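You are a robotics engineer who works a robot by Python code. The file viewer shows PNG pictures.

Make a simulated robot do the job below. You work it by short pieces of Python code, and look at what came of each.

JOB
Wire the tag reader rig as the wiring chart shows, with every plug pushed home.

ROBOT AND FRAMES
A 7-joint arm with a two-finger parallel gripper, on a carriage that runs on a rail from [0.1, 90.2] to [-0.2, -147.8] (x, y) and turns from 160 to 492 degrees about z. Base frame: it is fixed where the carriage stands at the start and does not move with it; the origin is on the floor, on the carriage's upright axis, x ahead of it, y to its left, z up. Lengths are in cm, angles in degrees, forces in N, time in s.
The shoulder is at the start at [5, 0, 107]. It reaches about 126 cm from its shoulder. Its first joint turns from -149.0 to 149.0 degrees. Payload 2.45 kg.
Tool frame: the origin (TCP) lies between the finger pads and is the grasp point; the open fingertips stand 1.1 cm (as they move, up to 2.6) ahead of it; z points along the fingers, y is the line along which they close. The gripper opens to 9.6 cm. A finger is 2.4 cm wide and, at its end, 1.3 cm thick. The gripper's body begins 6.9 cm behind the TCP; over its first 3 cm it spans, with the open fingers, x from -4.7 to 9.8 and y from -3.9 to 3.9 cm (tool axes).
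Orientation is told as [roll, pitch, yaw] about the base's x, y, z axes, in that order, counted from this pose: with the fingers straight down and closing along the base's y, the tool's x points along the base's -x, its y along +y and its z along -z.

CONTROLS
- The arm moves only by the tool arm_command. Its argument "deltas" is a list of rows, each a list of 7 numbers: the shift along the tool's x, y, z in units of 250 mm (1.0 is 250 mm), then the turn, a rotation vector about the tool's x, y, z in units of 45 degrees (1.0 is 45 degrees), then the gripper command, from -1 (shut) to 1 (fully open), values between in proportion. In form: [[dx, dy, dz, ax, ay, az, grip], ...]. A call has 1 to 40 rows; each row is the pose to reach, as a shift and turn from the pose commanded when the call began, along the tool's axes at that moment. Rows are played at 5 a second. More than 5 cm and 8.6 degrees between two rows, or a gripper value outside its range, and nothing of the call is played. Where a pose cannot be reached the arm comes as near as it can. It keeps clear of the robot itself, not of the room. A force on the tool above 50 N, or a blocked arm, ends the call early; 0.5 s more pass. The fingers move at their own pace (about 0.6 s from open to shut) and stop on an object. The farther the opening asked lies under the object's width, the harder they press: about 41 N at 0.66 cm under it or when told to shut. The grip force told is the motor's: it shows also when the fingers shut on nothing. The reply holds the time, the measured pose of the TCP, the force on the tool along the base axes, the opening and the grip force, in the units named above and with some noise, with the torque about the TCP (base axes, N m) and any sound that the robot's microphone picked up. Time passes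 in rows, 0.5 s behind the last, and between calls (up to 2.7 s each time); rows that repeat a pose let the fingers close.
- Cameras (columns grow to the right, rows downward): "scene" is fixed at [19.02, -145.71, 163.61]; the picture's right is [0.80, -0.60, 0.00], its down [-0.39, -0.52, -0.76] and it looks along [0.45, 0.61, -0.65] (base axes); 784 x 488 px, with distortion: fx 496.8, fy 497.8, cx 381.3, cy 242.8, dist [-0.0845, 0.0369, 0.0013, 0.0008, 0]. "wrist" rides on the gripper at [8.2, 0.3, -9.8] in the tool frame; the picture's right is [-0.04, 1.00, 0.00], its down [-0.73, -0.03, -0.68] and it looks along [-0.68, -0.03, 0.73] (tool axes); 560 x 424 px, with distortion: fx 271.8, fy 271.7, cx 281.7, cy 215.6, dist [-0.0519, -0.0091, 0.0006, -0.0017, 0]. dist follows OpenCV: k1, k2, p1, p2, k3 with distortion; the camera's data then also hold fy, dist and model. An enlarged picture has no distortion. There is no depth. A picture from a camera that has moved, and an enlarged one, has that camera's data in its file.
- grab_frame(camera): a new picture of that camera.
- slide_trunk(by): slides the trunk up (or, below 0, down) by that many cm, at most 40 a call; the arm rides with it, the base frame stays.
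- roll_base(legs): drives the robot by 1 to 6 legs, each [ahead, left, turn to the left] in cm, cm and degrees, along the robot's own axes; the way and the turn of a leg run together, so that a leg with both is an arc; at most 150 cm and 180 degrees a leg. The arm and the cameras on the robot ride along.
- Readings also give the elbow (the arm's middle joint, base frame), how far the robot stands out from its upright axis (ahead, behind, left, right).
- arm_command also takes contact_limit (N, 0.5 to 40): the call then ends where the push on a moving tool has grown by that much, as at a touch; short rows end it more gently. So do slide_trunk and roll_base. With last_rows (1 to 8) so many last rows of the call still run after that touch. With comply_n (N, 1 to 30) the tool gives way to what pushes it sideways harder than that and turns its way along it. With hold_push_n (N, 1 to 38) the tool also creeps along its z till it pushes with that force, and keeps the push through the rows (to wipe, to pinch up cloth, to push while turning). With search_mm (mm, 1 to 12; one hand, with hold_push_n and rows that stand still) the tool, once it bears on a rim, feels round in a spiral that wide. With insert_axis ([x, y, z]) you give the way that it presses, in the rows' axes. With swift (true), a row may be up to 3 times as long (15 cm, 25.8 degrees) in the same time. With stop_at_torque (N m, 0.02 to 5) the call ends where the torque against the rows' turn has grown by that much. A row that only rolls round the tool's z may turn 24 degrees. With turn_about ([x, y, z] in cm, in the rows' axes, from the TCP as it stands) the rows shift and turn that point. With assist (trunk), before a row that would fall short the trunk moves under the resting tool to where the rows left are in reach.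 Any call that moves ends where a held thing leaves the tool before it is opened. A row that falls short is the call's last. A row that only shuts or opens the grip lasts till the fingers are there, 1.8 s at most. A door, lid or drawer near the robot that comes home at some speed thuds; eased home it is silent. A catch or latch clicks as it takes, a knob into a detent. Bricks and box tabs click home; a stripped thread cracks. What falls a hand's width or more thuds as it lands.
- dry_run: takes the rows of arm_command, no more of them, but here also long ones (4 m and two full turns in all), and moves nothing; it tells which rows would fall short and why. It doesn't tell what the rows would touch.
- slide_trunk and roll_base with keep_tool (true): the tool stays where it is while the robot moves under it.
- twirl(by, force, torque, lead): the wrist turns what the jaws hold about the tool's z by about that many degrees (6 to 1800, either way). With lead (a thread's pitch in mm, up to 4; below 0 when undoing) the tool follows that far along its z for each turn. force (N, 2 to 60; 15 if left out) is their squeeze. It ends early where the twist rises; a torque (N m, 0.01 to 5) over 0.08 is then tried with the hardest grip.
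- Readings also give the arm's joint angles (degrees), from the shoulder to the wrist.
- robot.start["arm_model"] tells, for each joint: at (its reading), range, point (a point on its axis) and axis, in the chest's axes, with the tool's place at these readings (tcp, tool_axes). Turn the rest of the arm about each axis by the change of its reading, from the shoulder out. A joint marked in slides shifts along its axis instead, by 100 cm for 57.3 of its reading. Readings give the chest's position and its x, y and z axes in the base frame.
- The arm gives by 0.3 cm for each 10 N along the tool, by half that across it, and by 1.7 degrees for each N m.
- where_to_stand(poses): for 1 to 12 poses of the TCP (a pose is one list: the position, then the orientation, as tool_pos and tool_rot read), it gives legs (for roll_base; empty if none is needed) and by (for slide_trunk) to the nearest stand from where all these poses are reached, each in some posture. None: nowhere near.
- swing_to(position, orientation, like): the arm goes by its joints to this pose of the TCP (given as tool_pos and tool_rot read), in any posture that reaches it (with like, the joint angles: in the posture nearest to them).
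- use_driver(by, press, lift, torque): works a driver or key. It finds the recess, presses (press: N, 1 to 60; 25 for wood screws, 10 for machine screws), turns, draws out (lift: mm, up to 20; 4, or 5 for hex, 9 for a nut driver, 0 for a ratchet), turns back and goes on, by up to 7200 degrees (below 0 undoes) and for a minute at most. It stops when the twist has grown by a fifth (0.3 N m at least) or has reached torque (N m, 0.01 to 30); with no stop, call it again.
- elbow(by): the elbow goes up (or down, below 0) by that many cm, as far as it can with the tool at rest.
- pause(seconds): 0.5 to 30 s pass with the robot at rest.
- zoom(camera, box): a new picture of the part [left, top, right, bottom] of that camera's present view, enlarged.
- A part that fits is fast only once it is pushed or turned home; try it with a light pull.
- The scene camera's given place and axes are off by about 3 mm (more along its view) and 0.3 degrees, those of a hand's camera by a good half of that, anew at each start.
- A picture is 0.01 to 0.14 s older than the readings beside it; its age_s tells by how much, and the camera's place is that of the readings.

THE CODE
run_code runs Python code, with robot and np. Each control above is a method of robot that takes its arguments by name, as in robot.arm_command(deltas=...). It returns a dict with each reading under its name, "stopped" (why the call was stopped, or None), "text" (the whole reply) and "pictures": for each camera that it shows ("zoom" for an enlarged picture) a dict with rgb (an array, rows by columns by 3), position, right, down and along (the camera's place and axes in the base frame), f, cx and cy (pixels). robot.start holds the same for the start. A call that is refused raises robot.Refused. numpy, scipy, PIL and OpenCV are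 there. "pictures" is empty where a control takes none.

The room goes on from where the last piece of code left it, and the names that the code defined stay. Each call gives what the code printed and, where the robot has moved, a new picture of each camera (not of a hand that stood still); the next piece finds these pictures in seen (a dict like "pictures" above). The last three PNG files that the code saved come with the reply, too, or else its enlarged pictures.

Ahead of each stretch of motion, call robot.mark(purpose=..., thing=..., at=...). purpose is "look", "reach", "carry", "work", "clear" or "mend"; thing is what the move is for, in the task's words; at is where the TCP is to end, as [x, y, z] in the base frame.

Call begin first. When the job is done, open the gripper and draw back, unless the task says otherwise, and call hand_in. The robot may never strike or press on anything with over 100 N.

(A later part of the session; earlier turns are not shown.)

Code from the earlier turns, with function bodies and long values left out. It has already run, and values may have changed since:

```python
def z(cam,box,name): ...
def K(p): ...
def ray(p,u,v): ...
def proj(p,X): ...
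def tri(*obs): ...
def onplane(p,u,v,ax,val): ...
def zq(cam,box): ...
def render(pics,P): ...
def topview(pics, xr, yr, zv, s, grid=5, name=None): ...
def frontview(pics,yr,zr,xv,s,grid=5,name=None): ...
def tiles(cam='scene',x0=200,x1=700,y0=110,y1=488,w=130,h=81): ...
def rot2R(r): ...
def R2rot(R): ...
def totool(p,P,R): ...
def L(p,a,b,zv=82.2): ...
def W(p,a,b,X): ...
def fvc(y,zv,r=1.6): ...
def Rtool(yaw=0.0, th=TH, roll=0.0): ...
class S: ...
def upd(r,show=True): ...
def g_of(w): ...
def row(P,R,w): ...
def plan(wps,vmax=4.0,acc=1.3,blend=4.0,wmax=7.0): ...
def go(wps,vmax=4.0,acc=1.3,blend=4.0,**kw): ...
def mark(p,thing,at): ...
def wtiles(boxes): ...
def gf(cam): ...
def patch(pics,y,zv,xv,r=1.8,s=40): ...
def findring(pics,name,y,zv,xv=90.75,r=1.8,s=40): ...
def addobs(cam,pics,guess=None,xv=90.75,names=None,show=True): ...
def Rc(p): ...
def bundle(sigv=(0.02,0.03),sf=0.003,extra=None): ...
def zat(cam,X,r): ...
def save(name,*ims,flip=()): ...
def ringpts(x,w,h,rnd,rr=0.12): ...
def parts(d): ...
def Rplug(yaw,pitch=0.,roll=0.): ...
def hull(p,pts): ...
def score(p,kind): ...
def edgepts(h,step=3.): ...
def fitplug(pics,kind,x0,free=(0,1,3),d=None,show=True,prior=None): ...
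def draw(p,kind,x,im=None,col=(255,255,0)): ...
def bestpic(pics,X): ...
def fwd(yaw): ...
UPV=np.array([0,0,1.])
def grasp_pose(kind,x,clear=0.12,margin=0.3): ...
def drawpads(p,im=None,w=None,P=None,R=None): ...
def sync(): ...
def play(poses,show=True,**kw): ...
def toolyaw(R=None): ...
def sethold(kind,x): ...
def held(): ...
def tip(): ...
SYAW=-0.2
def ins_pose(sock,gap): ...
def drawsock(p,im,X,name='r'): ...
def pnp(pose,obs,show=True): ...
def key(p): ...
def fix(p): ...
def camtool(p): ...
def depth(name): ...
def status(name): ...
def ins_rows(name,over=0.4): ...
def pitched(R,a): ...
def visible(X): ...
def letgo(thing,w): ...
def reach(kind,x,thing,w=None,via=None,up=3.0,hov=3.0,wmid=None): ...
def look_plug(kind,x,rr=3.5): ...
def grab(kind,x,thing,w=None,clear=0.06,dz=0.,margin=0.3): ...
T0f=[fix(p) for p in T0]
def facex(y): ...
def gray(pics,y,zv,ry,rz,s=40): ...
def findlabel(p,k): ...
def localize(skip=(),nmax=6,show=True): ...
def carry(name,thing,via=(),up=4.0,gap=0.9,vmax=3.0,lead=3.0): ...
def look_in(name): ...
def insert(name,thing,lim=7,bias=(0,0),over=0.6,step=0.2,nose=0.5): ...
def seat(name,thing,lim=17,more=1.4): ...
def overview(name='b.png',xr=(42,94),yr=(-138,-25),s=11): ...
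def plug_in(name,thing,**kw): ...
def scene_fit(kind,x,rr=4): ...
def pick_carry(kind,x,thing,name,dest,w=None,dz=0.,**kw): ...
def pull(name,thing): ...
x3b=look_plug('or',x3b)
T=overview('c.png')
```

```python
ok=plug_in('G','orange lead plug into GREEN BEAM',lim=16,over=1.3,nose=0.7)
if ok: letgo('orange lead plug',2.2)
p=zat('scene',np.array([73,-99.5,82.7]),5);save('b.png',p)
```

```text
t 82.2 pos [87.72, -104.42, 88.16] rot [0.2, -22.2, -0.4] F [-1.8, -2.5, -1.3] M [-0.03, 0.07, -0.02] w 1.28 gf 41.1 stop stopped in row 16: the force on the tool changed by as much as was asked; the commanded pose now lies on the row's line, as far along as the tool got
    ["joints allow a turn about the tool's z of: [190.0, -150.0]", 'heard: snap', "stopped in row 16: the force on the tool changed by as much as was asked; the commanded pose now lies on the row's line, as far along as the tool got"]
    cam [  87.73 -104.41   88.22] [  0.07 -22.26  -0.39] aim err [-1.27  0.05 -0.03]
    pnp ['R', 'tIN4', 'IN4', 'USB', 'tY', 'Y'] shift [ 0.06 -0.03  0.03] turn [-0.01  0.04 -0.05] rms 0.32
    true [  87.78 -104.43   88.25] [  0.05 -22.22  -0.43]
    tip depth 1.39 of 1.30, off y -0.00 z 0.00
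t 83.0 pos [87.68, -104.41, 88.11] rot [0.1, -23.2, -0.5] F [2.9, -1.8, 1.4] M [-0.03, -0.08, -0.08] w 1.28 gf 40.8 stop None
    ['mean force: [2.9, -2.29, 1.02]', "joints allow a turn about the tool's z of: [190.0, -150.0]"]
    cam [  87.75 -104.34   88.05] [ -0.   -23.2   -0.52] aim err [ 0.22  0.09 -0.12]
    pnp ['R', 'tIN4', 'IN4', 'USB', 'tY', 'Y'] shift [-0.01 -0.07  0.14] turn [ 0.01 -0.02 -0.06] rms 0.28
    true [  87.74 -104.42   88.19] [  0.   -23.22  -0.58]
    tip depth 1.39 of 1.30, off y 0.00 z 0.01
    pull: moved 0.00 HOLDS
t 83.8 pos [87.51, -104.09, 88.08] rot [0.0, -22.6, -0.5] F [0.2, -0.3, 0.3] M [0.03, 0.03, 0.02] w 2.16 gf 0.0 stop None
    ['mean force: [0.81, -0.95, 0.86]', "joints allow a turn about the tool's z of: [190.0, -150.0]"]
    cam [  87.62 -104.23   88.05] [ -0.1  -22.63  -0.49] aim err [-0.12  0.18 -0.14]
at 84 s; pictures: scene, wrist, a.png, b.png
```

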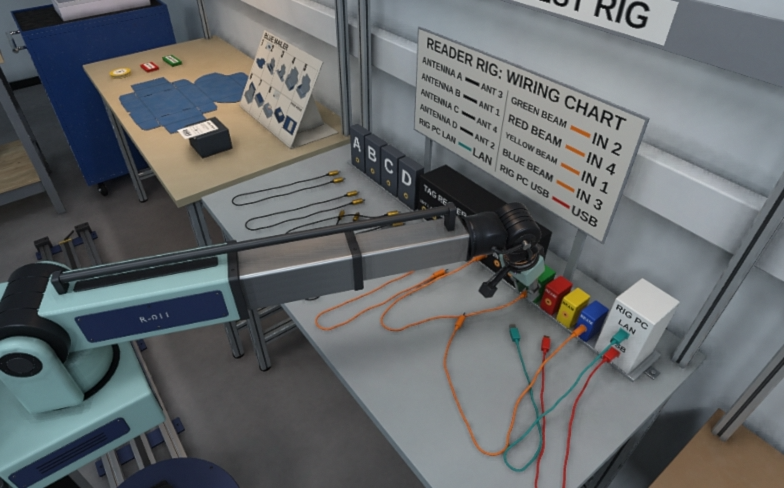

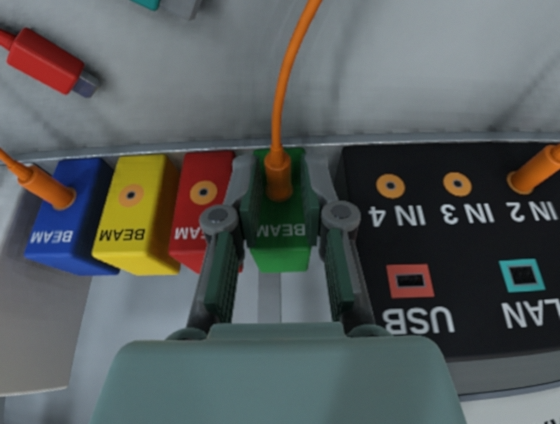

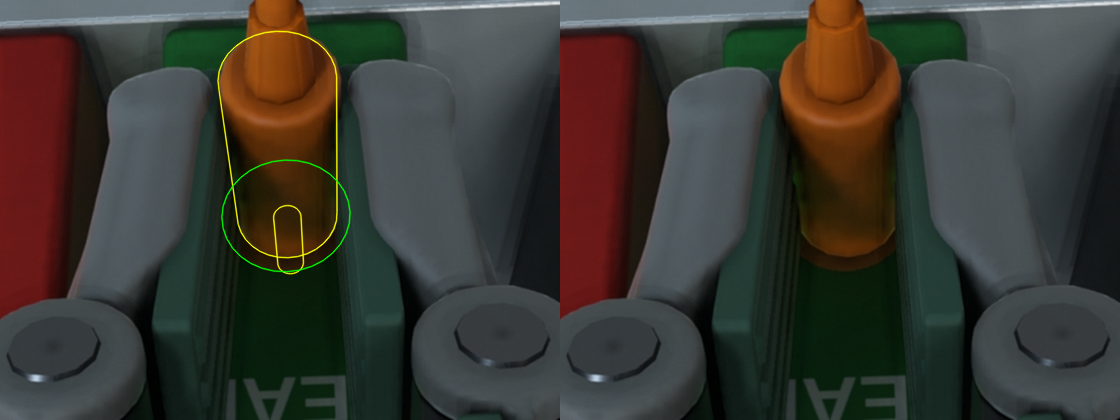

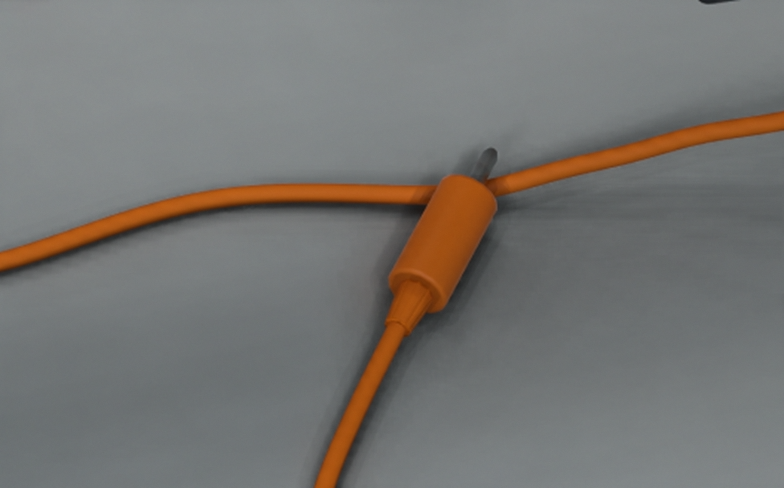

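```python
ps_=p;x4a=fitplug([ps_],'or',[73.5,-99.3,82.7,27],free=(0,1,3))[:6]
reach('or',x4a,'orange lead plug',w=2.3,via=[[80,-101.5,90.5]])
S.h=zat('wrist',x4a[:3]+UPV*0.5,3.5)
xf=fitplug([S.h,ps_],'or',x4a,free=(0,1,2,3,4));xw=fitplug([S.h],'or',x4a,free=(0,1,2,3,4));xz=fitplug([S.h,ps_],'or',x4a,free=(0,1,2,3))
save('a.png',drawpads(S.h,draw(S.h,'or',xf)),draw(ps_,'or',xf));save('b.png',S.h)
```

```text
or fit [73.47, -99.72, 82.7, 28.82, 0.0, 0.0, 2.93, 1.27, 1.27] med 0.032 cover [np.float64(0.85)]
t 86.4 pos [72.71, -100.14, 88.01] rot [0.2, -22.5, 29.0] F [0.3, -0.4, 0.7] M [0.02, -0.01, 0.0] w 2.25 gf 0.1 stop None
    ["joints allow a turn about the tool's z of: [230.0, -110.0]"]
    cam [  72.64 -100.11   87.94] [  0.1  -22.36  29.  ] aim err [-0.03  0.06 -0.03]
    pnp ['tG', 'tR', 'R', 'tIN2', 'tY', 'Y'] shift [ 0.07 -0.16  0.11] turn [-0.11 -0.14 -0.19] rms 0.37
    true [  72.7  -100.27   88.04] [ -0.07 -22.44  28.88]
or fit [73.5, -99.69, 82.64, 28.63, 1.29, 0.0, 2.93, 1.27, 1.27] med 0.036 cover [np.float64(0.84), np.float64(0.84)]
or fit [73.34, -99.79, 82.81, 24.46, 2.04, 0.0, 2.93, 1.27, 1.27] med 0.003 cover [np.float64(0.83)]
or fit [73.49, -99.71, 82.67, 28.74, 0.0, 0.0, 2.93, 1.27, 1.27] med 0.041 cover [np.float64(0.7), np.float64(0.79)]
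at 86 s; pictures: scene, wrist, a.png, b.png
```

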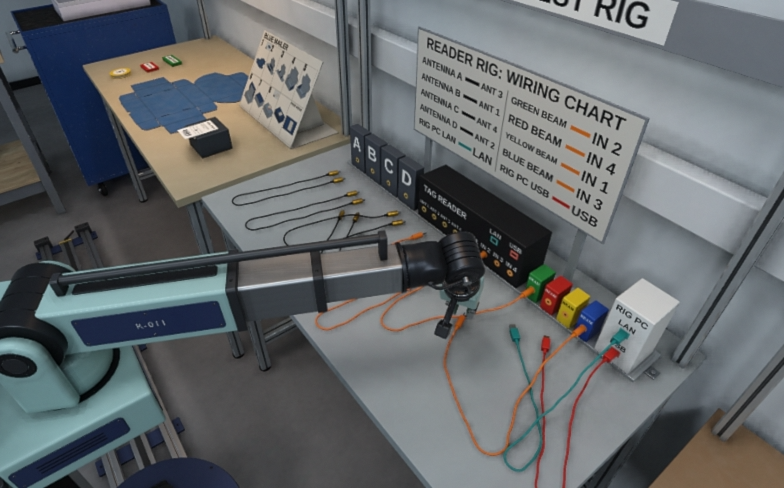

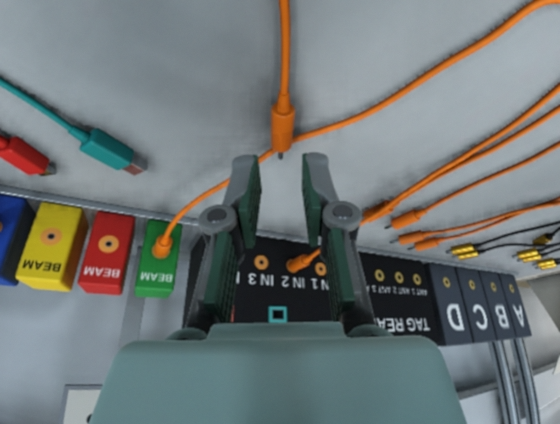

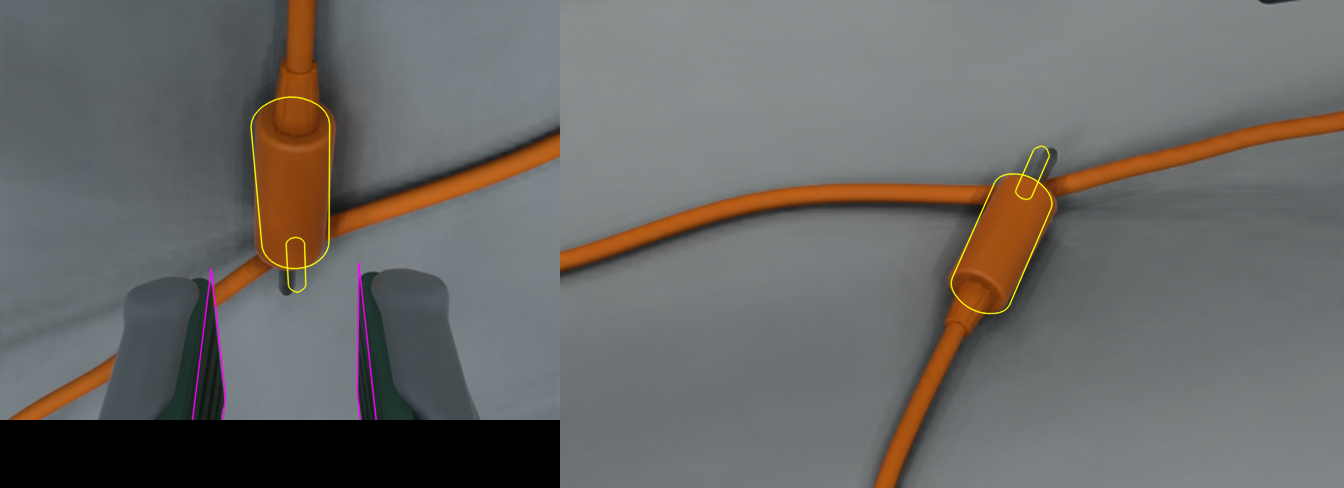

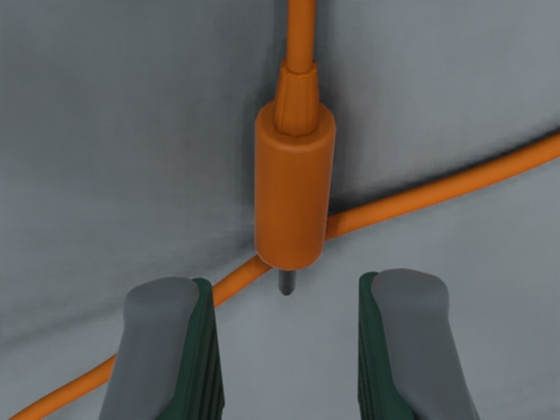

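```python
A,e1=tri((S.h,287,288),(ps_,490,155));B,e2=tri((S.h,299,68),(ps_,399,327));d=A-B
print(A,e1,B,e2,np.linalg.norm(d),np.degrees(np.arctan2(d[1],d[0])),np.degrees(np.arcsin(d[2]/np.linalg.norm(d))))
for p0 in (3,6,9):
    xf=fitplug([S.h,ps_],'or',[73.34,-99.79,82.83,24.5,p0],free=(0,1,2,3,4));xw=fitplug([S.h],'or',[73.34,-99.79,82.83,24.5,p0],free=(0,1,2,3,4))
save('a.png',drawpads(S.h,draw(S.h,'or',xf)),draw(ps_,'or',xf))
```

```text
[ 75.84 -98.64  82.85] [0.02, 0.02] [  71.56 -100.55   82.18] [0.0, 0.0] 4.73290420046777 23.96634437151019 8.133463206176426
or fit [73.49, -99.7, 82.65, 27.23, 2.37, 0.0, 2.93, 1.27, 1.27] med 0.022 cover [np.float64(0.84), np.float64(0.84)]
or fit [73.33, -99.79, 82.82, 24.46, 2.02, 0.0, 2.93, 1.27, 1.27] med 0.003 cover [np.float64(0.83)]
or fit [73.49, -99.7, 82.65, 27.59, 2.03, 0.0, 2.93, 1.27, 1.27] med 0.027 cover [np.float64(0.83), np.float64(0.84)]
or fit [73.33, -99.79, 82.82, 24.46, 2.02, 0.0, 2.93, 1.27, 1.27] med 0.003 cover [np.float64(0.83)]
or fit [73.49, -99.69, 82.65, 27.85, 1.84, 0.0, 2.93, 1.27, 1.27] med 0.029 cover [np.float64(0.83), np.float64(0.84)]
or fit [73.34, -99.78, 82.81, 24.44, 2.16, 0.0, 2.93, 1.27, 1.27] med 0.003 cover [np.float64(0.83)]
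at 86 s; pictures: a.png
```

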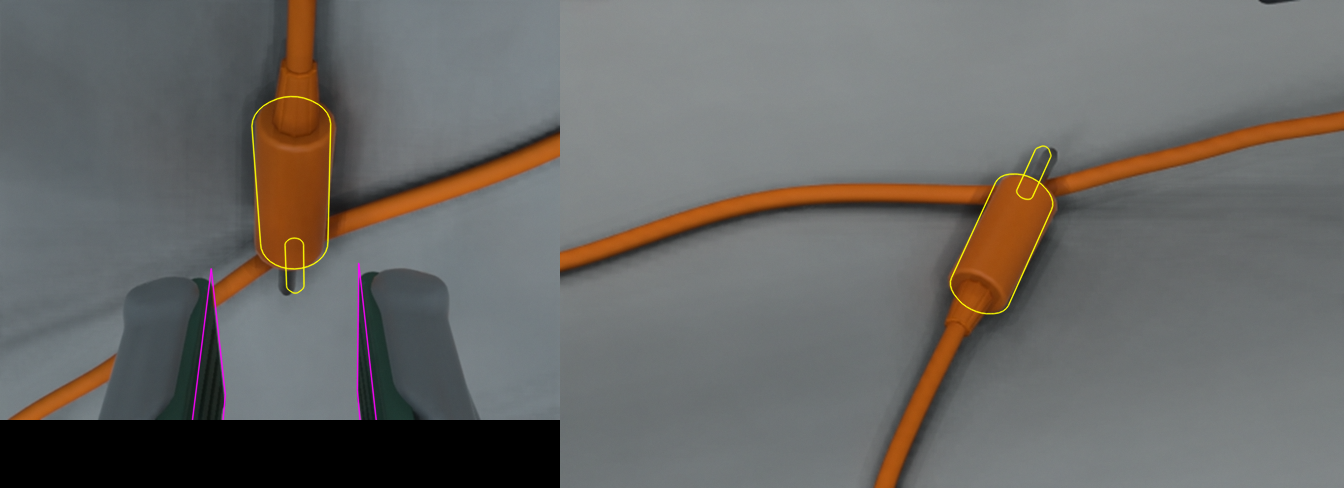

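```python
x4a=xw[:6]
def grab(kind,x,thing,w=None,clear=0.06,dz=0.,margin=0.3):
    w=w or S.w;Pg,Rg=grasp_pose(kind,x,clear=clear,margin=margin);Pg[2]+=dz;mark('reach',thing,Pg)
    ps=plan([(Pg,Rg,w)],vmax=1.2,acc=0.5);ps=[(p,R,w) for p,R,_ in ps]
    r=play(ps+[(Pg,Rg,w)],contact_limit=6)
    if r['stopped']: print('TOUCHED on the way down');localize();return None
    r=play([(S.P,S.R,0.)]);localize()
    S.h=zat('wrist',np.array(x[:3]),2.8)
    c=S.P+S.R@(S.R.T@(np.array(x[:3])-S.P)*[1,0,1])
    xf=fitplug([S.h],kind,[c[0],c[1],x[2],toolyaw(),x[4]],free=(0,1));sethold(kind,xf)
    S.xfree=fitplug([S.h],kind,xf[:6],free=(0,1,2,4))
    save('a.png',draw(S.h,kind,xf),S.h);return xf
xg=grab('or',x4a,'orange lead plug',dz=0.15)
```

```text
t 88.2 pos [72.21, -100.17, 85.32] rot [0.0, -22.0, 24.8] F [-0.1, 0.1, -0.7] M [0.01, -0.02, 0.02] w 2.25 gf 0.2 stop None
    ["joints allow a turn about the tool's z of: [220.0, -120.0]"]
    cam [  72.37 -100.1    85.31] [ -0.06 -22.05  24.84] aim err [-0.14  0.07  0.19]
t 88.7 pos [72.22, -100.17, 85.32] rot [0.5, -21.6, 24.4] F [0.0, 0.2, 0.1] M [-0.03, -0.01, -0.02] w 1.27 gf 41.3 stop None
    ['mean force: [-0.18, -0.24, -0.19]', "joints allow a turn about the tool's z of: [220.0, -120.0]"]
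    cam [  72.34 -100.11   85.21] [  0.28 -21.83  24.63] aim err [-0.03 -0.01 -0.09]
    pnp ['R', 'tR', 'Y', 'tY', 'ANT4', 'tANT4'] shift [ 0.03 -0.09 -0.03] turn [-0.02  0.04 -0.19] rms 0.42
    true [  72.37 -100.2    85.19] [  0.28 -21.79  24.43]
or fit [73.32, -99.77, 82.81, 24.54, 2.16, 0.0, 2.93, 1.27, 1.27] med 0.013 cover [np.float64(0.89)]
in hand [-0.09 -0.01  2.6 ] [ 0.01 -2.36 -0.26]
or fit [73.53, -99.68, 82.64, 24.54, 4.36, 0.0, 2.93, 1.27, 1.27] med 0.007 cover [np.float64(0.89)]
at 89 s; pictures: scene, wrist, a.png
```

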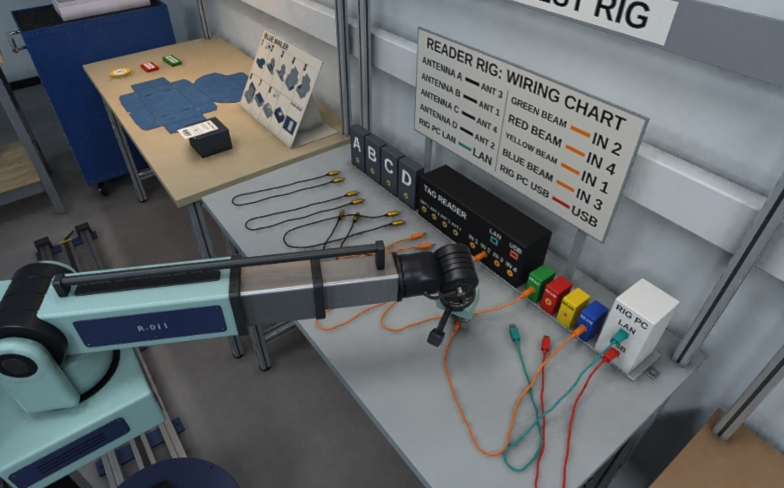

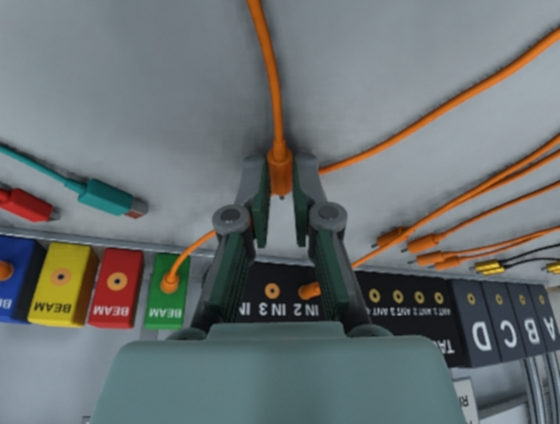

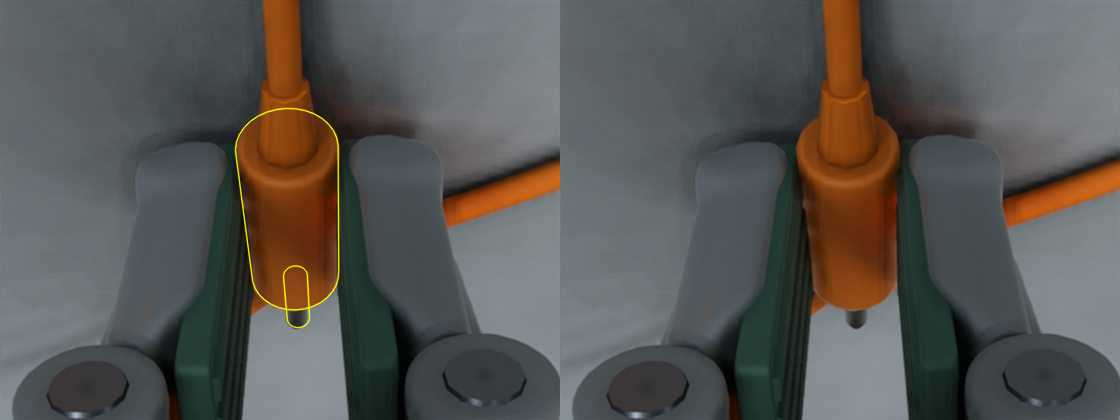

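```python
carry('IN3','orange lead plug to IN 3',up=5,lead=2.5,via=[[79,-95.5,89.8]]);
```

```text
t 91.5 pos [85.48, -94.09, 88.43] rot [0.0, -19.8, 0.1] F [0.1, -0.3, -0.4] M [-0.02, 0.03, -0.01] w 1.27 gf 41.0 stop None
    ["joints allow a turn about the tool's z of: [180.0, -150.0]"]
    cam [ 85.43 -93.91  88.41] [ -0.03 -19.89   0.22] aim err [-0.05  0.03  0.  ]
    pnp ['tIN1', 'IN1', 'tG', 'tANT4', 'tT2', 'ANT4'] shift [ 0.03 -0.08  0.03] turn [-0.05  0.27 -0.29] rms 0.58
    true [ 85.47 -93.99  88.44] [ -0.08 -19.62  -0.05]
    tip depth -0.92 of 1.30, off y -0.06 z 0.03
at 92 s; pictures: scene, wrist, a.png
```

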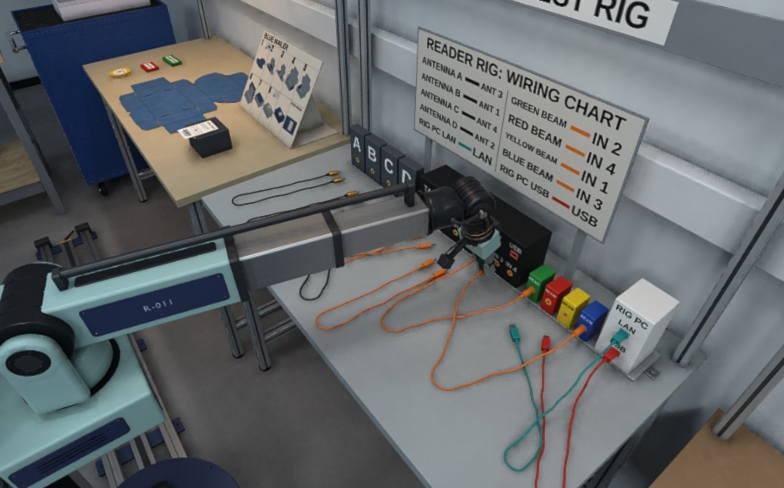

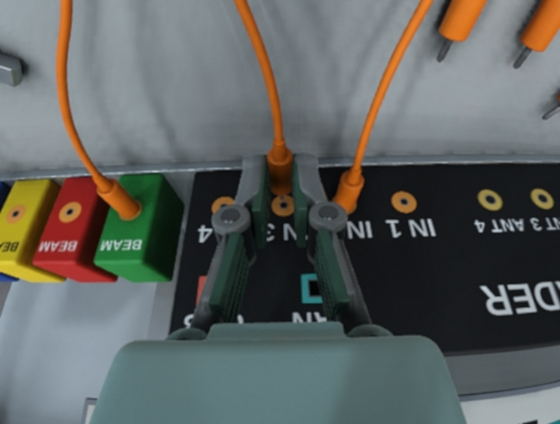

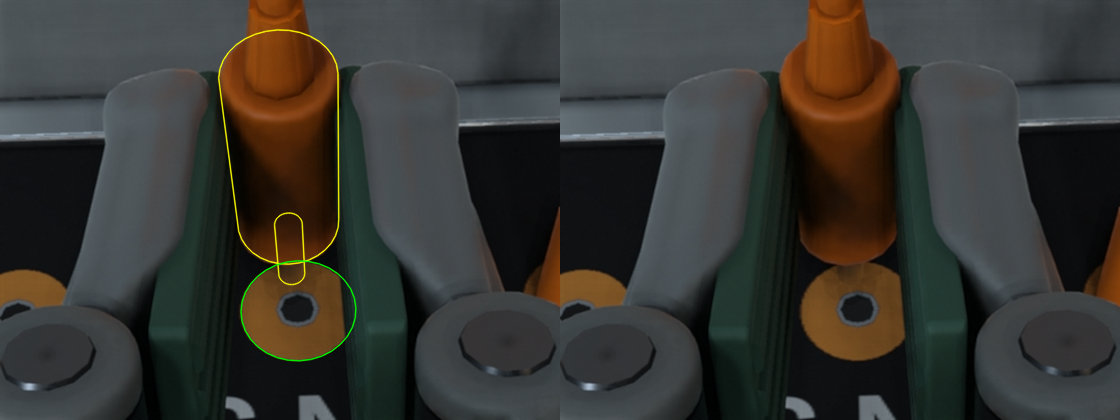

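```python
ok=plug_in('IN3','orange lead plug into IN 3',bias=(0,0.02))
if ok: letgo('orange lead plug',2.1)
T=overview()
```

```text
t 94.3 pos [87.16, -93.89, 88.44] rot [0.6, -19.8, -0.4] F [-0.3, 0.5, -0.5] M [0.0, 0.01, 0.01] w 1.27 gf 40.9 stop stopped in row 11: the force on the tool changed by as much as was asked; the commanded pose now lies on the row's line, as far along as the tool got
    ["joints allow a turn about the tool's z of: [180.0, -150.0]", "stopped in row 11: the force on the tool changed by as much as was asked; the commanded pose now lies on the row's line, as far along as the tool got"]
    cam [ 87.27 -93.85  88.46] [  0.46 -19.82  -0.4 ] aim err [-1.01  0.1   0.03]
    pnp ['tIN1', 'IN1', 'tG', 'tANT4', 'ANT4', 'tR'] shift [-0.01 -0.09 -0.01] turn [ 0.05  0.11 -0.18] rms 0.53
    true [ 87.26 -93.94  88.44] [  0.52 -19.71  -0.6 ]
    tip depth 0.88 of 1.30, off y -0.01 z 0.04
t 96.2 pos [87.61, -93.93, 88.44] rot [0.7, -19.8, -0.4] F [-4.4, -0.7, 0.9] M [0.01, 0.13, 0.02] w 1.27 gf 41.2 stop stopped in row 7: the force on the tool changed by as much as was asked; the commanded pose now lies on the row's line, as far along as the tool got
    ["joints allow a turn about the tool's z of: [180.0, -150.0]", 'heard: snap', "stopped in row 7: the force on the tool changed by as much as was asked; the commanded pose now lies on the row's line, as far along as the tool got"]
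    cam [ 87.71 -93.93  88.39] [  0.66 -19.83  -0.38] aim err [-1.3   0.02 -0.05]
    pnp ['tIN1', 'IN1', 'tG', 'tANT4', 'ANT4', 'tR'] shift [ 0.   -0.04  0.06] turn [-0.02  0.11 -0.2 ] rms 0.53
    true [ 87.71 -93.98  88.45] [  0.64 -19.73  -0.58]
    tip depth 1.33 of 1.30, off y -0.03 z 0.04
t 97.2 pos [87.56, -93.91, 88.39] rot [0.3, -20.7, -0.5] F [4.1, -0.1, 2.5] M [-0.03, -0.21, -0.01] w 1.27 gf 41.3 stop None
    ['mean force: [3.76, -1.19, 2.83]', "joints allow a turn about the tool's z of: [180.0, -150.0]"]
    cam [ 87.61 -93.87  88.38] [  0.31 -20.82  -0.5 ] aim err [0.29 0.1  0.05]
    pnp ['tIN1', 'IN1', 'tG', 'tANT4', 'ANT4', 'tR'] shift [ 0.05 -0.07  0.01] turn [-0.02  0.11 -0.14] rms 0.49
    true [ 87.66 -93.95  88.39] [  0.29 -20.71  -0.64]
    tip depth 1.32 of 1.30, off y -0.03 z 0.05
    pull: moved 0.01 HOLDS
t 98.6 pos [87.56, -93.92, 88.39] rot [0.5, -20.7, -0.5] F [0.1, -0.2, 0.9] M [-0.03, -0.03, 0.02] w 2.05 gf 0.1 stop None
    ['mean force: [0.3, 0.03, 0.13]', "joints allow a turn about the tool's z of: [180.0, -150.0]"]
    cam [ 87.61 -93.88  88.38] [  0.43 -20.82  -0.55] aim err [-0.05  0.07 -0.01]
at 99 s; pictures: scene, wrist, a.png, b.png
```

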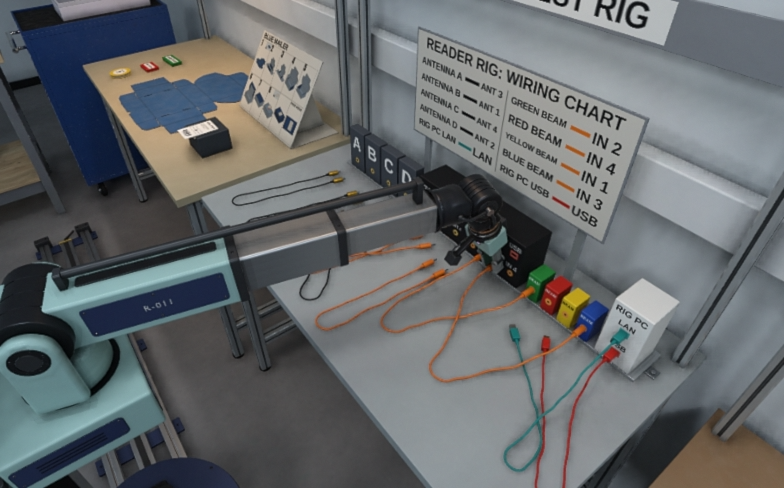

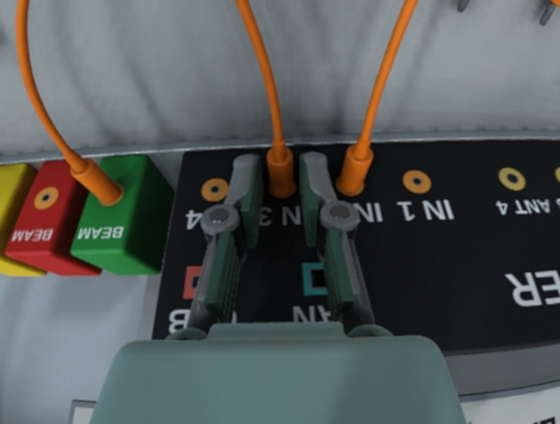

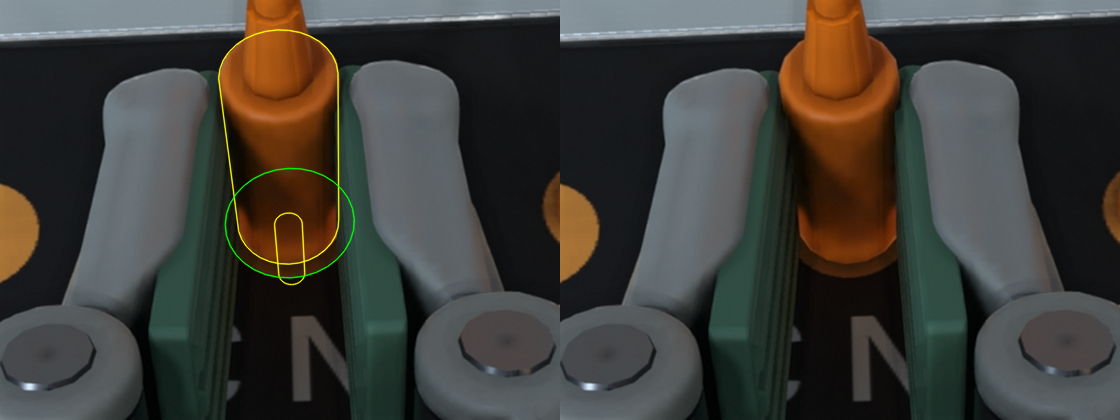

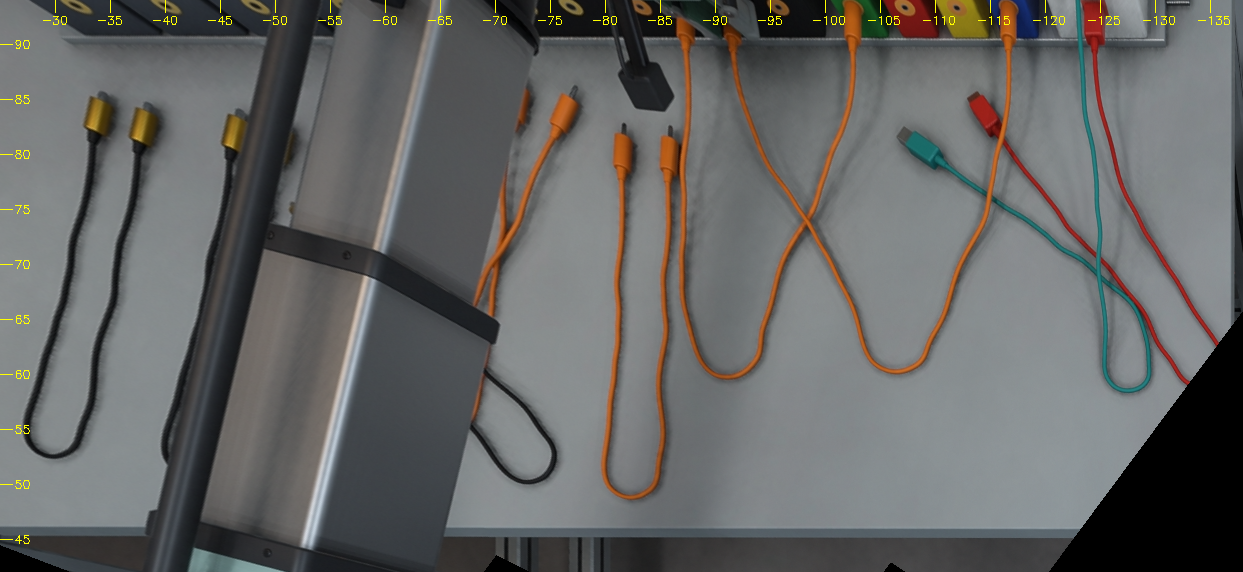

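```python
x2b=fitplug([bestpic(T0f,[79.7,-85.9,82.66])],'or',[79.7,-85.9,82.66,-2],free=(0,1,3))[:6]
reach('or',x2b,'orange lead plug',w=2.1,via=[[82,-88,90.8]],up=3.2,hov=3.5)
x2b=look_plug('or',x2b)
```

```text
or fit [79.62, -86.01, 82.66, -4.47, 0.0, 0.0, 2.93, 1.27, 1.27] med 0.008 cover [np.float64(0.94)]
t 100.7 pos [78.37, -86.11, 88.61] rot [0.1, -21.5, -4.2] F [-0.6, 0.0, -0.2] M [0.0, 0.02, 0.01] w 2.05 gf 0.1 stop None
    ["joints allow a turn about the tool's z of: [170.0, -160.0]"]
    cam [ 78.51 -86.14  88.56] [ -0.04 -21.39  -4.19] aim err [-0.19 -0.21  0.09]
    pnp ['tANT4', 'ANT4', 'tANT3', 'ANT3', 'tIN4', 'tT1'] shift [-0.03 -0.02  0.03] turn [ 0.07  0.06 -0.11] rms 0.37
    true [ 78.48 -86.16  88.58] [  0.03 -21.32  -4.32]
or fit [79.6, -86.02, 82.66, -4.44, 0.0, 0.0, 2.93, 1.27, 1.27] med 0.009 cover [np.float64(0.93)]
or fit [79.48, -86.01, 82.78, -4.63, 0.0, 0.0, 2.93, 1.27, 1.27] med 0.015 cover [np.float64(0.93)]
at 101 s; pictures: scene, wrist, a.png
```

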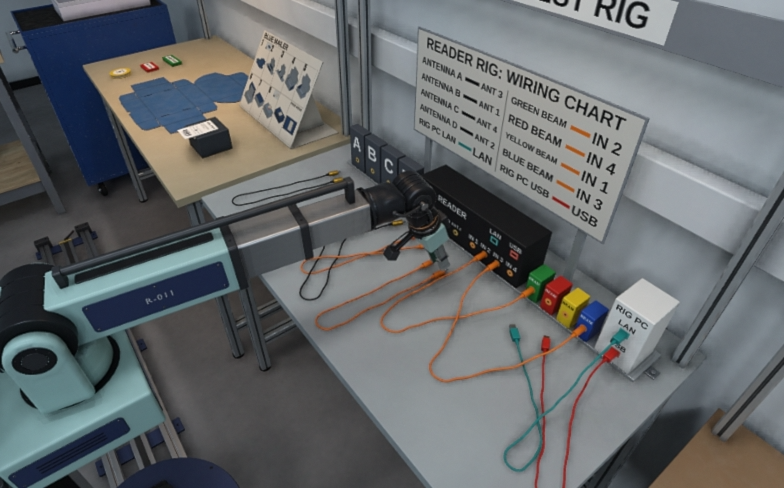

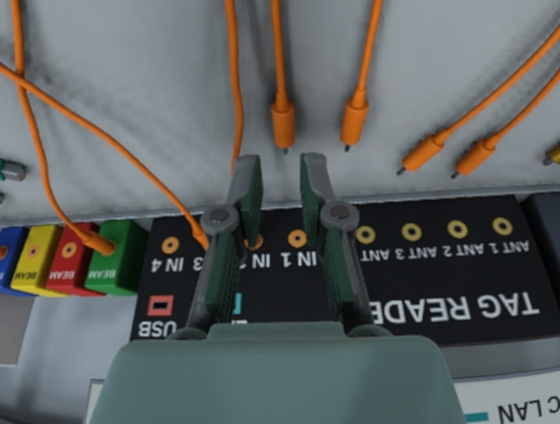

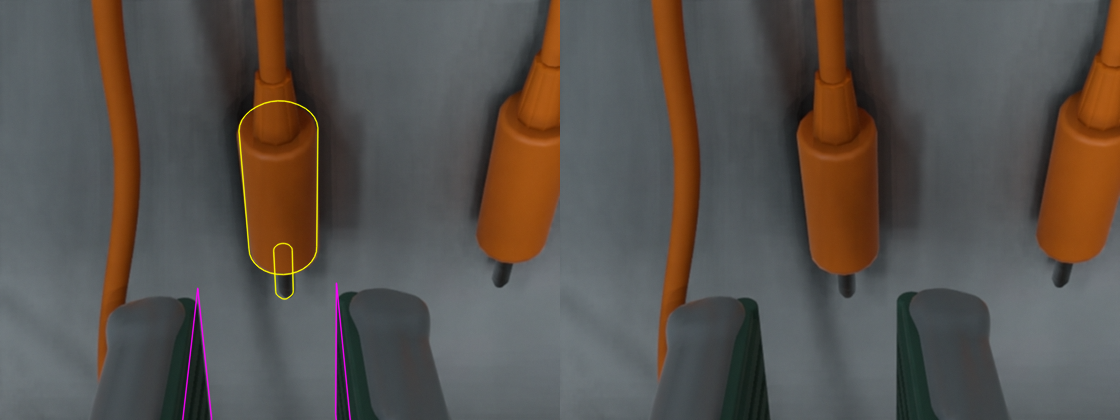

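```python
xx=x2b.copy();xx[1]+=0.1
pick_carry('or',xx,'orange lead plug','IN4','IN 4',up=6.2,lead=2.0,via=[[80.5,-97.5,91.3]])
T=overview('c.png')
```

```text
t 102.9 pos [78.57, -85.71, 84.73] rot [0.3, -22.0, -4.7] F [0.1, 0.0, 2.0] M [-0.03, -0.02, 0.0] w 2.05 gf 0.1 stop None
    ["joints allow a turn about the tool's z of: [170.0, -160.0]"]
    cam [ 78.73 -85.7   84.78] [  0.11 -22.11  -4.77] aim err [ 0.05  0.15 -0.19]
t 103.7 pos [78.63, -85.75, 84.89] rot [0.2, -22.0, -4.7] F [-0.3, -1.1, 1.9] M [-0.05, 0.0, 0.04] w 1.29 gf 41.3 stop None
    ['mean force: [0.25, -0.21, 2.46]', "joints allow a turn about the tool's z of: [170.0, -160.0]"]
    cam [ 78.71 -85.75  84.76] [  0.02 -22.12  -4.74] aim err [-0.02 -0.05 -0.02]
    pnp ['ANT4', 'ANT3', 'tANT3', 'IN4', 'tIN4', 'ANT2'] shift [-0.05 -0.02  0.09] turn [ 0.09 -0.05 -0.12] rms 0.27
    true [ 78.67 -85.77  84.84] [  0.12 -22.16  -4.89]
or fit [79.58, -85.84, 82.66, -4.85, 0.0, 0.0, 2.93, 1.27, 1.27] med 0.016 cover [np.float64(0.88)]
in hand [-0.02 -0.    2.37] [ 0.    0.16 -0.11]
or fit [79.97, -85.89, 82.38, -4.85, 3.76, 0.0, 2.93, 1.27, 1.27] med 0.014 cover [np.float64(0.89)]
t 106.6 pos [85.43, -97.84, 88.11] rot [-0.2, -22.2, 0.2] F [0.0, -0.3, 0.4] M [-0.03, -0.01, 0.01] w 1.29 gf 41.6 stop None
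    ["joints allow a turn about the tool's z of: [190.0, -150.0]"]
    cam [ 85.52 -97.84  88.02] [ -0.2  -22.33   0.27] aim err [ 0.    0.1  -0.16]
    pnp ['tG', 'LAN', 'tIN2', 'tR', 'R', 'tIN1'] shift [-0.03 -0.01  0.08] turn [-0.02  0.04 -0.19] rms 0.41
    true [ 85.49 -97.85  88.1 ] [ -0.22 -22.29   0.09]
    tip depth -0.92 of 1.30, off y 0.10 z -0.07
at 107 s; pictures: scene, wrist, b.png, a.png, c.png
```

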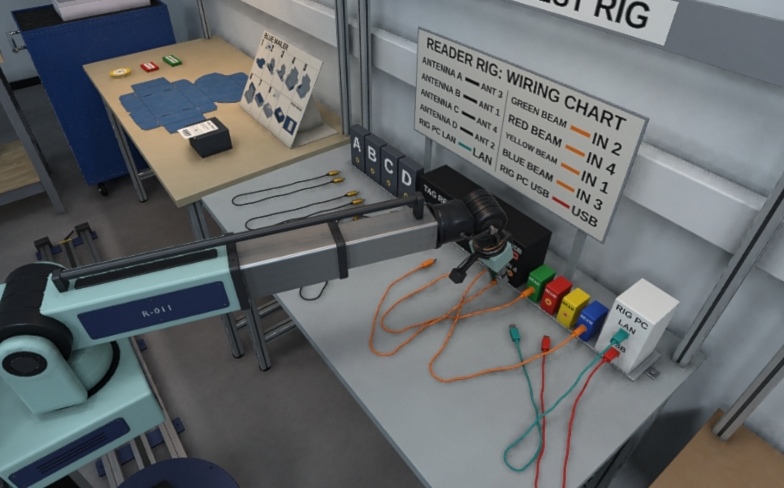

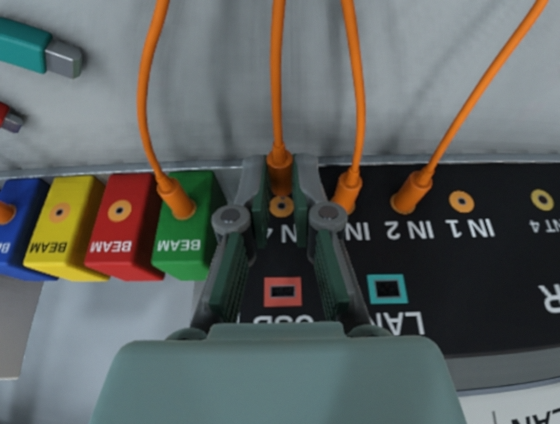

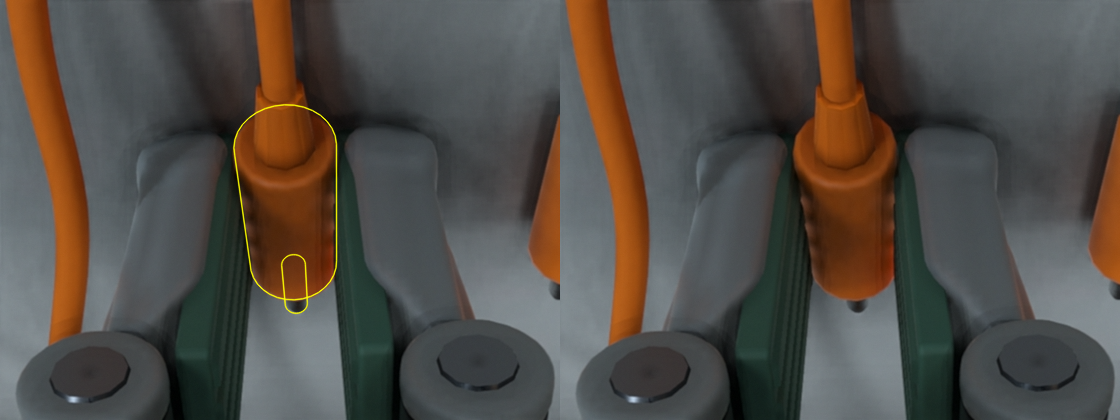

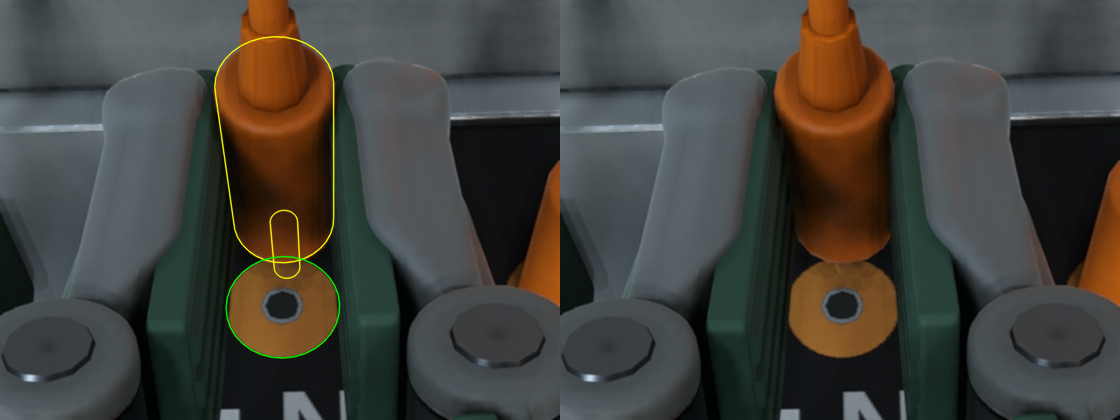

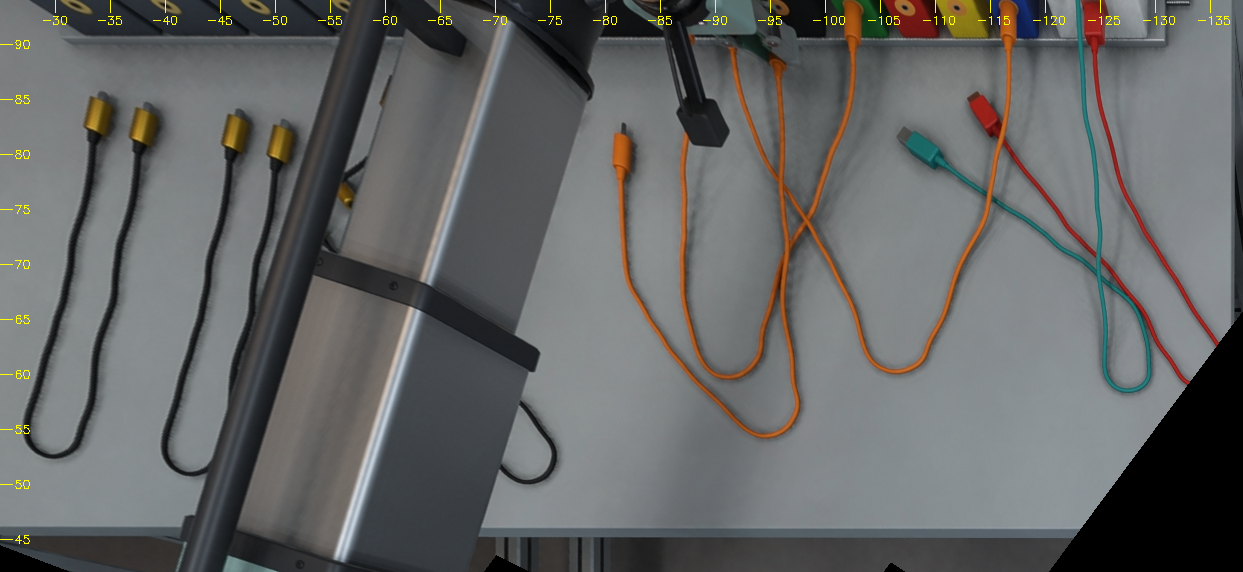

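```python
S.ZT=82.11
ok=plug_in('IN4','orange lead plug into IN 4',lim=16,over=1.3,nose=0.7)
if ok: letgo('orange lead plug',2.1)
p=zat('scene',np.array([81.5,-112,82.7]),6);save('b.png',p)
```

```text
t 110.5 pos [87.65, -97.82, 88.24] rot [0.1, -22.1, -0.1] F [-2.2, 0.4, 0.2] M [-0.02, 0.13, 0.0] w 1.29 gf 41.0 stop stopped in row 17: the force on the tool changed by as much as was asked; the commanded pose now lies on the row's line, as far along as the tool got
    ["joints allow a turn about the tool's z of: [190.0, -150.0]", 'heard: snap', "stopped in row 17: the force on the tool changed by as much as was asked; the commanded pose now lies on the row's line, as far along as the tool got"]
    cam [ 87.82 -98.01  88.09] [  0.21 -22.1   -0.13] aim err [-1.19 -0.05 -0.08]
    pnp ['tG', 'LAN', 'tIN2', 'tR', 'R', 'tIN1'] shift [-0.09  0.05  0.13] turn [-0.05  0.02 -0.18] rms 0.38
    true [ 87.73 -97.96  88.22] [  0.15 -22.08  -0.29]
    tip depth 1.32 of 1.30, off y -0.01 z 0.04
t 111.4 pos [87.61, -97.8, 88.19] rot [0.2, -23.0, -0.3] F [3.3, -2.6, 1.9] M [-0.07, -0.06, -0.09] w 1.29 gf 40.8 stop None
    ['mean force: [2.79, -2.9, 1.8]', "joints allow a turn about the tool's z of: [190.0, -150.0]"]
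    cam [ 87.61 -97.85  88.15] [  0.14 -23.16  -0.2 ] aim err [0.15 0.11 0.02]
    pnp ['tG', 'LAN', 'tIN2', 'tR', 'R', 'tIN1'] shift [ 0.08 -0.1   0.01] turn [-0.04  0.09 -0.25] rms 0.48
    true [ 87.69 -97.94  88.17] [  0.09 -23.07  -0.43]
    tip depth 1.31 of 1.30, off y -0.01 z 0.05
    pull: moved 0.01 HOLDS
t 112.4 pos [87.67, -97.85, 88.19] rot [0.1, -23.0, -0.3] F [0.2, 0.3, 0.9] M [-0.03, 0.02, -0.01] w 2.01 gf 0.0 stop None
    ['mean force: [-0.01, -0.42, 0.2]', "joints allow a turn about the tool's z of: [190.0, -150.0]"]
    cam [ 87.61 -97.82  88.16] [  0.1  -23.16  -0.21] aim err [-0.08  0.12 -0.01]
at 112 s; pictures: scene, wrist, a.png, b.png
```

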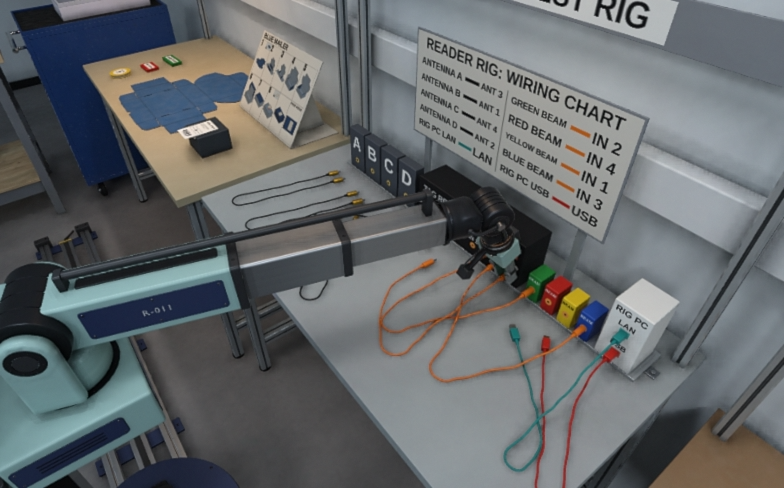

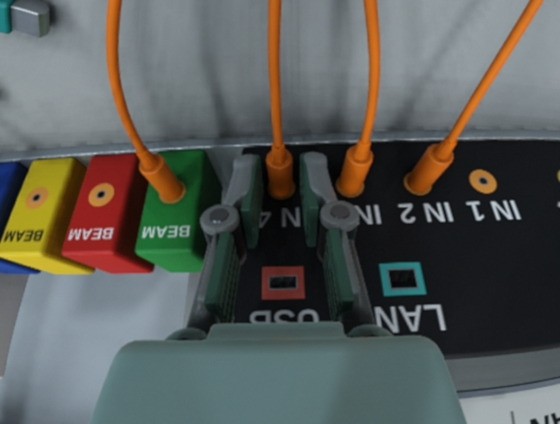

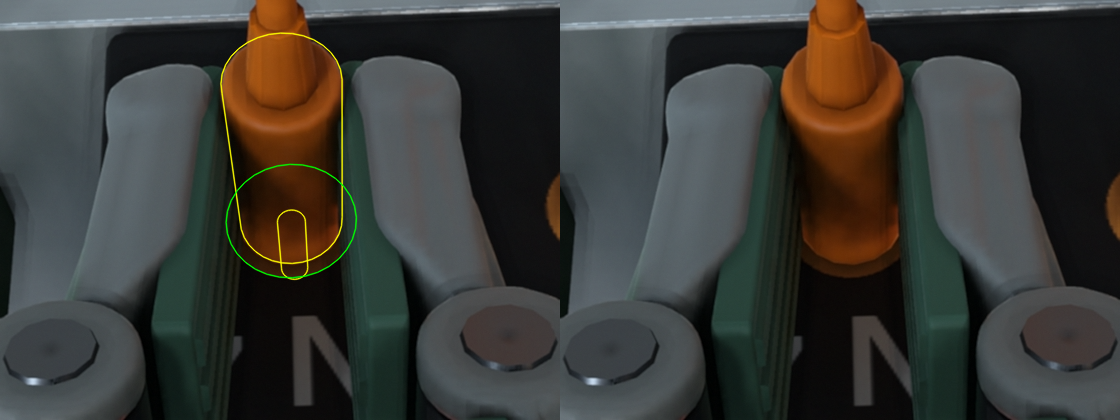

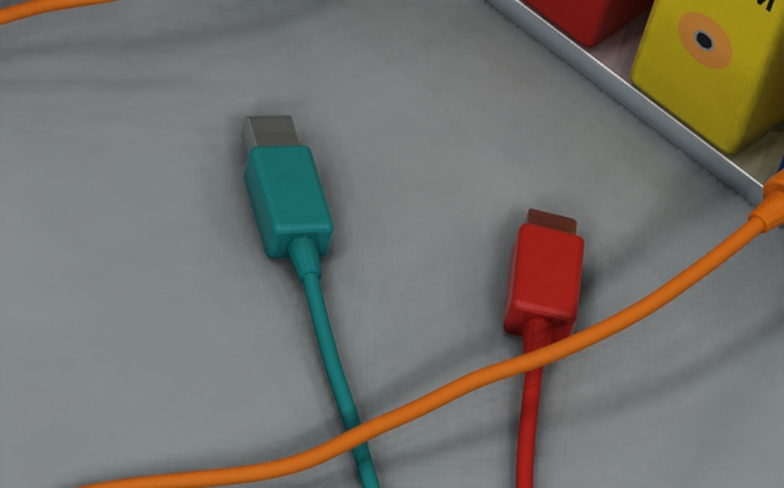

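```python
pLU=p
xb=fitplug([pLU],'lan',[80.3,-108.8,82.67,53],free=(0,1,3))[:6];xua=fitplug([pLU],'usb',[83.5,-114.6,82.67,35],free=(0,1,3))[:6]
reach('lan',xb,'LAN lead plug',w=2.7,via=[[82,-105.5,90.8]],up=3.2,hov=3.2)
xb=look_plug('lan',xb)
```

```text
lan fit [80.14, -109.19, 82.67, 53.18, 0.0, 0.0, 2.75, 1.56, 1.2] med 0.014 cover [np.float64(0.93)]
usb fit [83.26, -114.79, 82.67, 34.99, 0.0, 0.0, 2.75, 1.56, 1.2] med 0.016 cover [np.float64(0.74)]
t 115.9 pos [79.45, -109.97, 88.27] rot [0.3, -21.9, 53.1] F [0.4, -0.2, 0.4] M [-0.01, 0.01, -0.03] w 2.61 gf 0.1 stop None
    ["joints allow a turn about the tool's z of: [250.0, -80.0]"]
    cam [  79.39 -109.91   88.15] [  0.17 -21.74  53.05] aim err [-0.15  0.09 -0.08]
    pnp ['tR', 'R', 'tY', 'Y', 'tIN4'] shift [ 0.1  -0.21  0.08] turn [-0.03 -0.05 -0.12] rms 0.41
    true [  79.49 -110.11   88.24] [  0.11 -21.75  52.95]
lan fit [80.13, -109.19, 82.67, 54.39, 0.0, 0.0, 2.75, 1.56, 1.2] med 0.008 cover [np.float64(0.92)]
lan fit [80.14, -109.16, 82.64, 54.68, 0.0, 0.0, 2.75, 1.56, 1.2] med 0.005 cover [np.float64(0.92)]
at 116 s; pictures: scene, wrist, a.png
```

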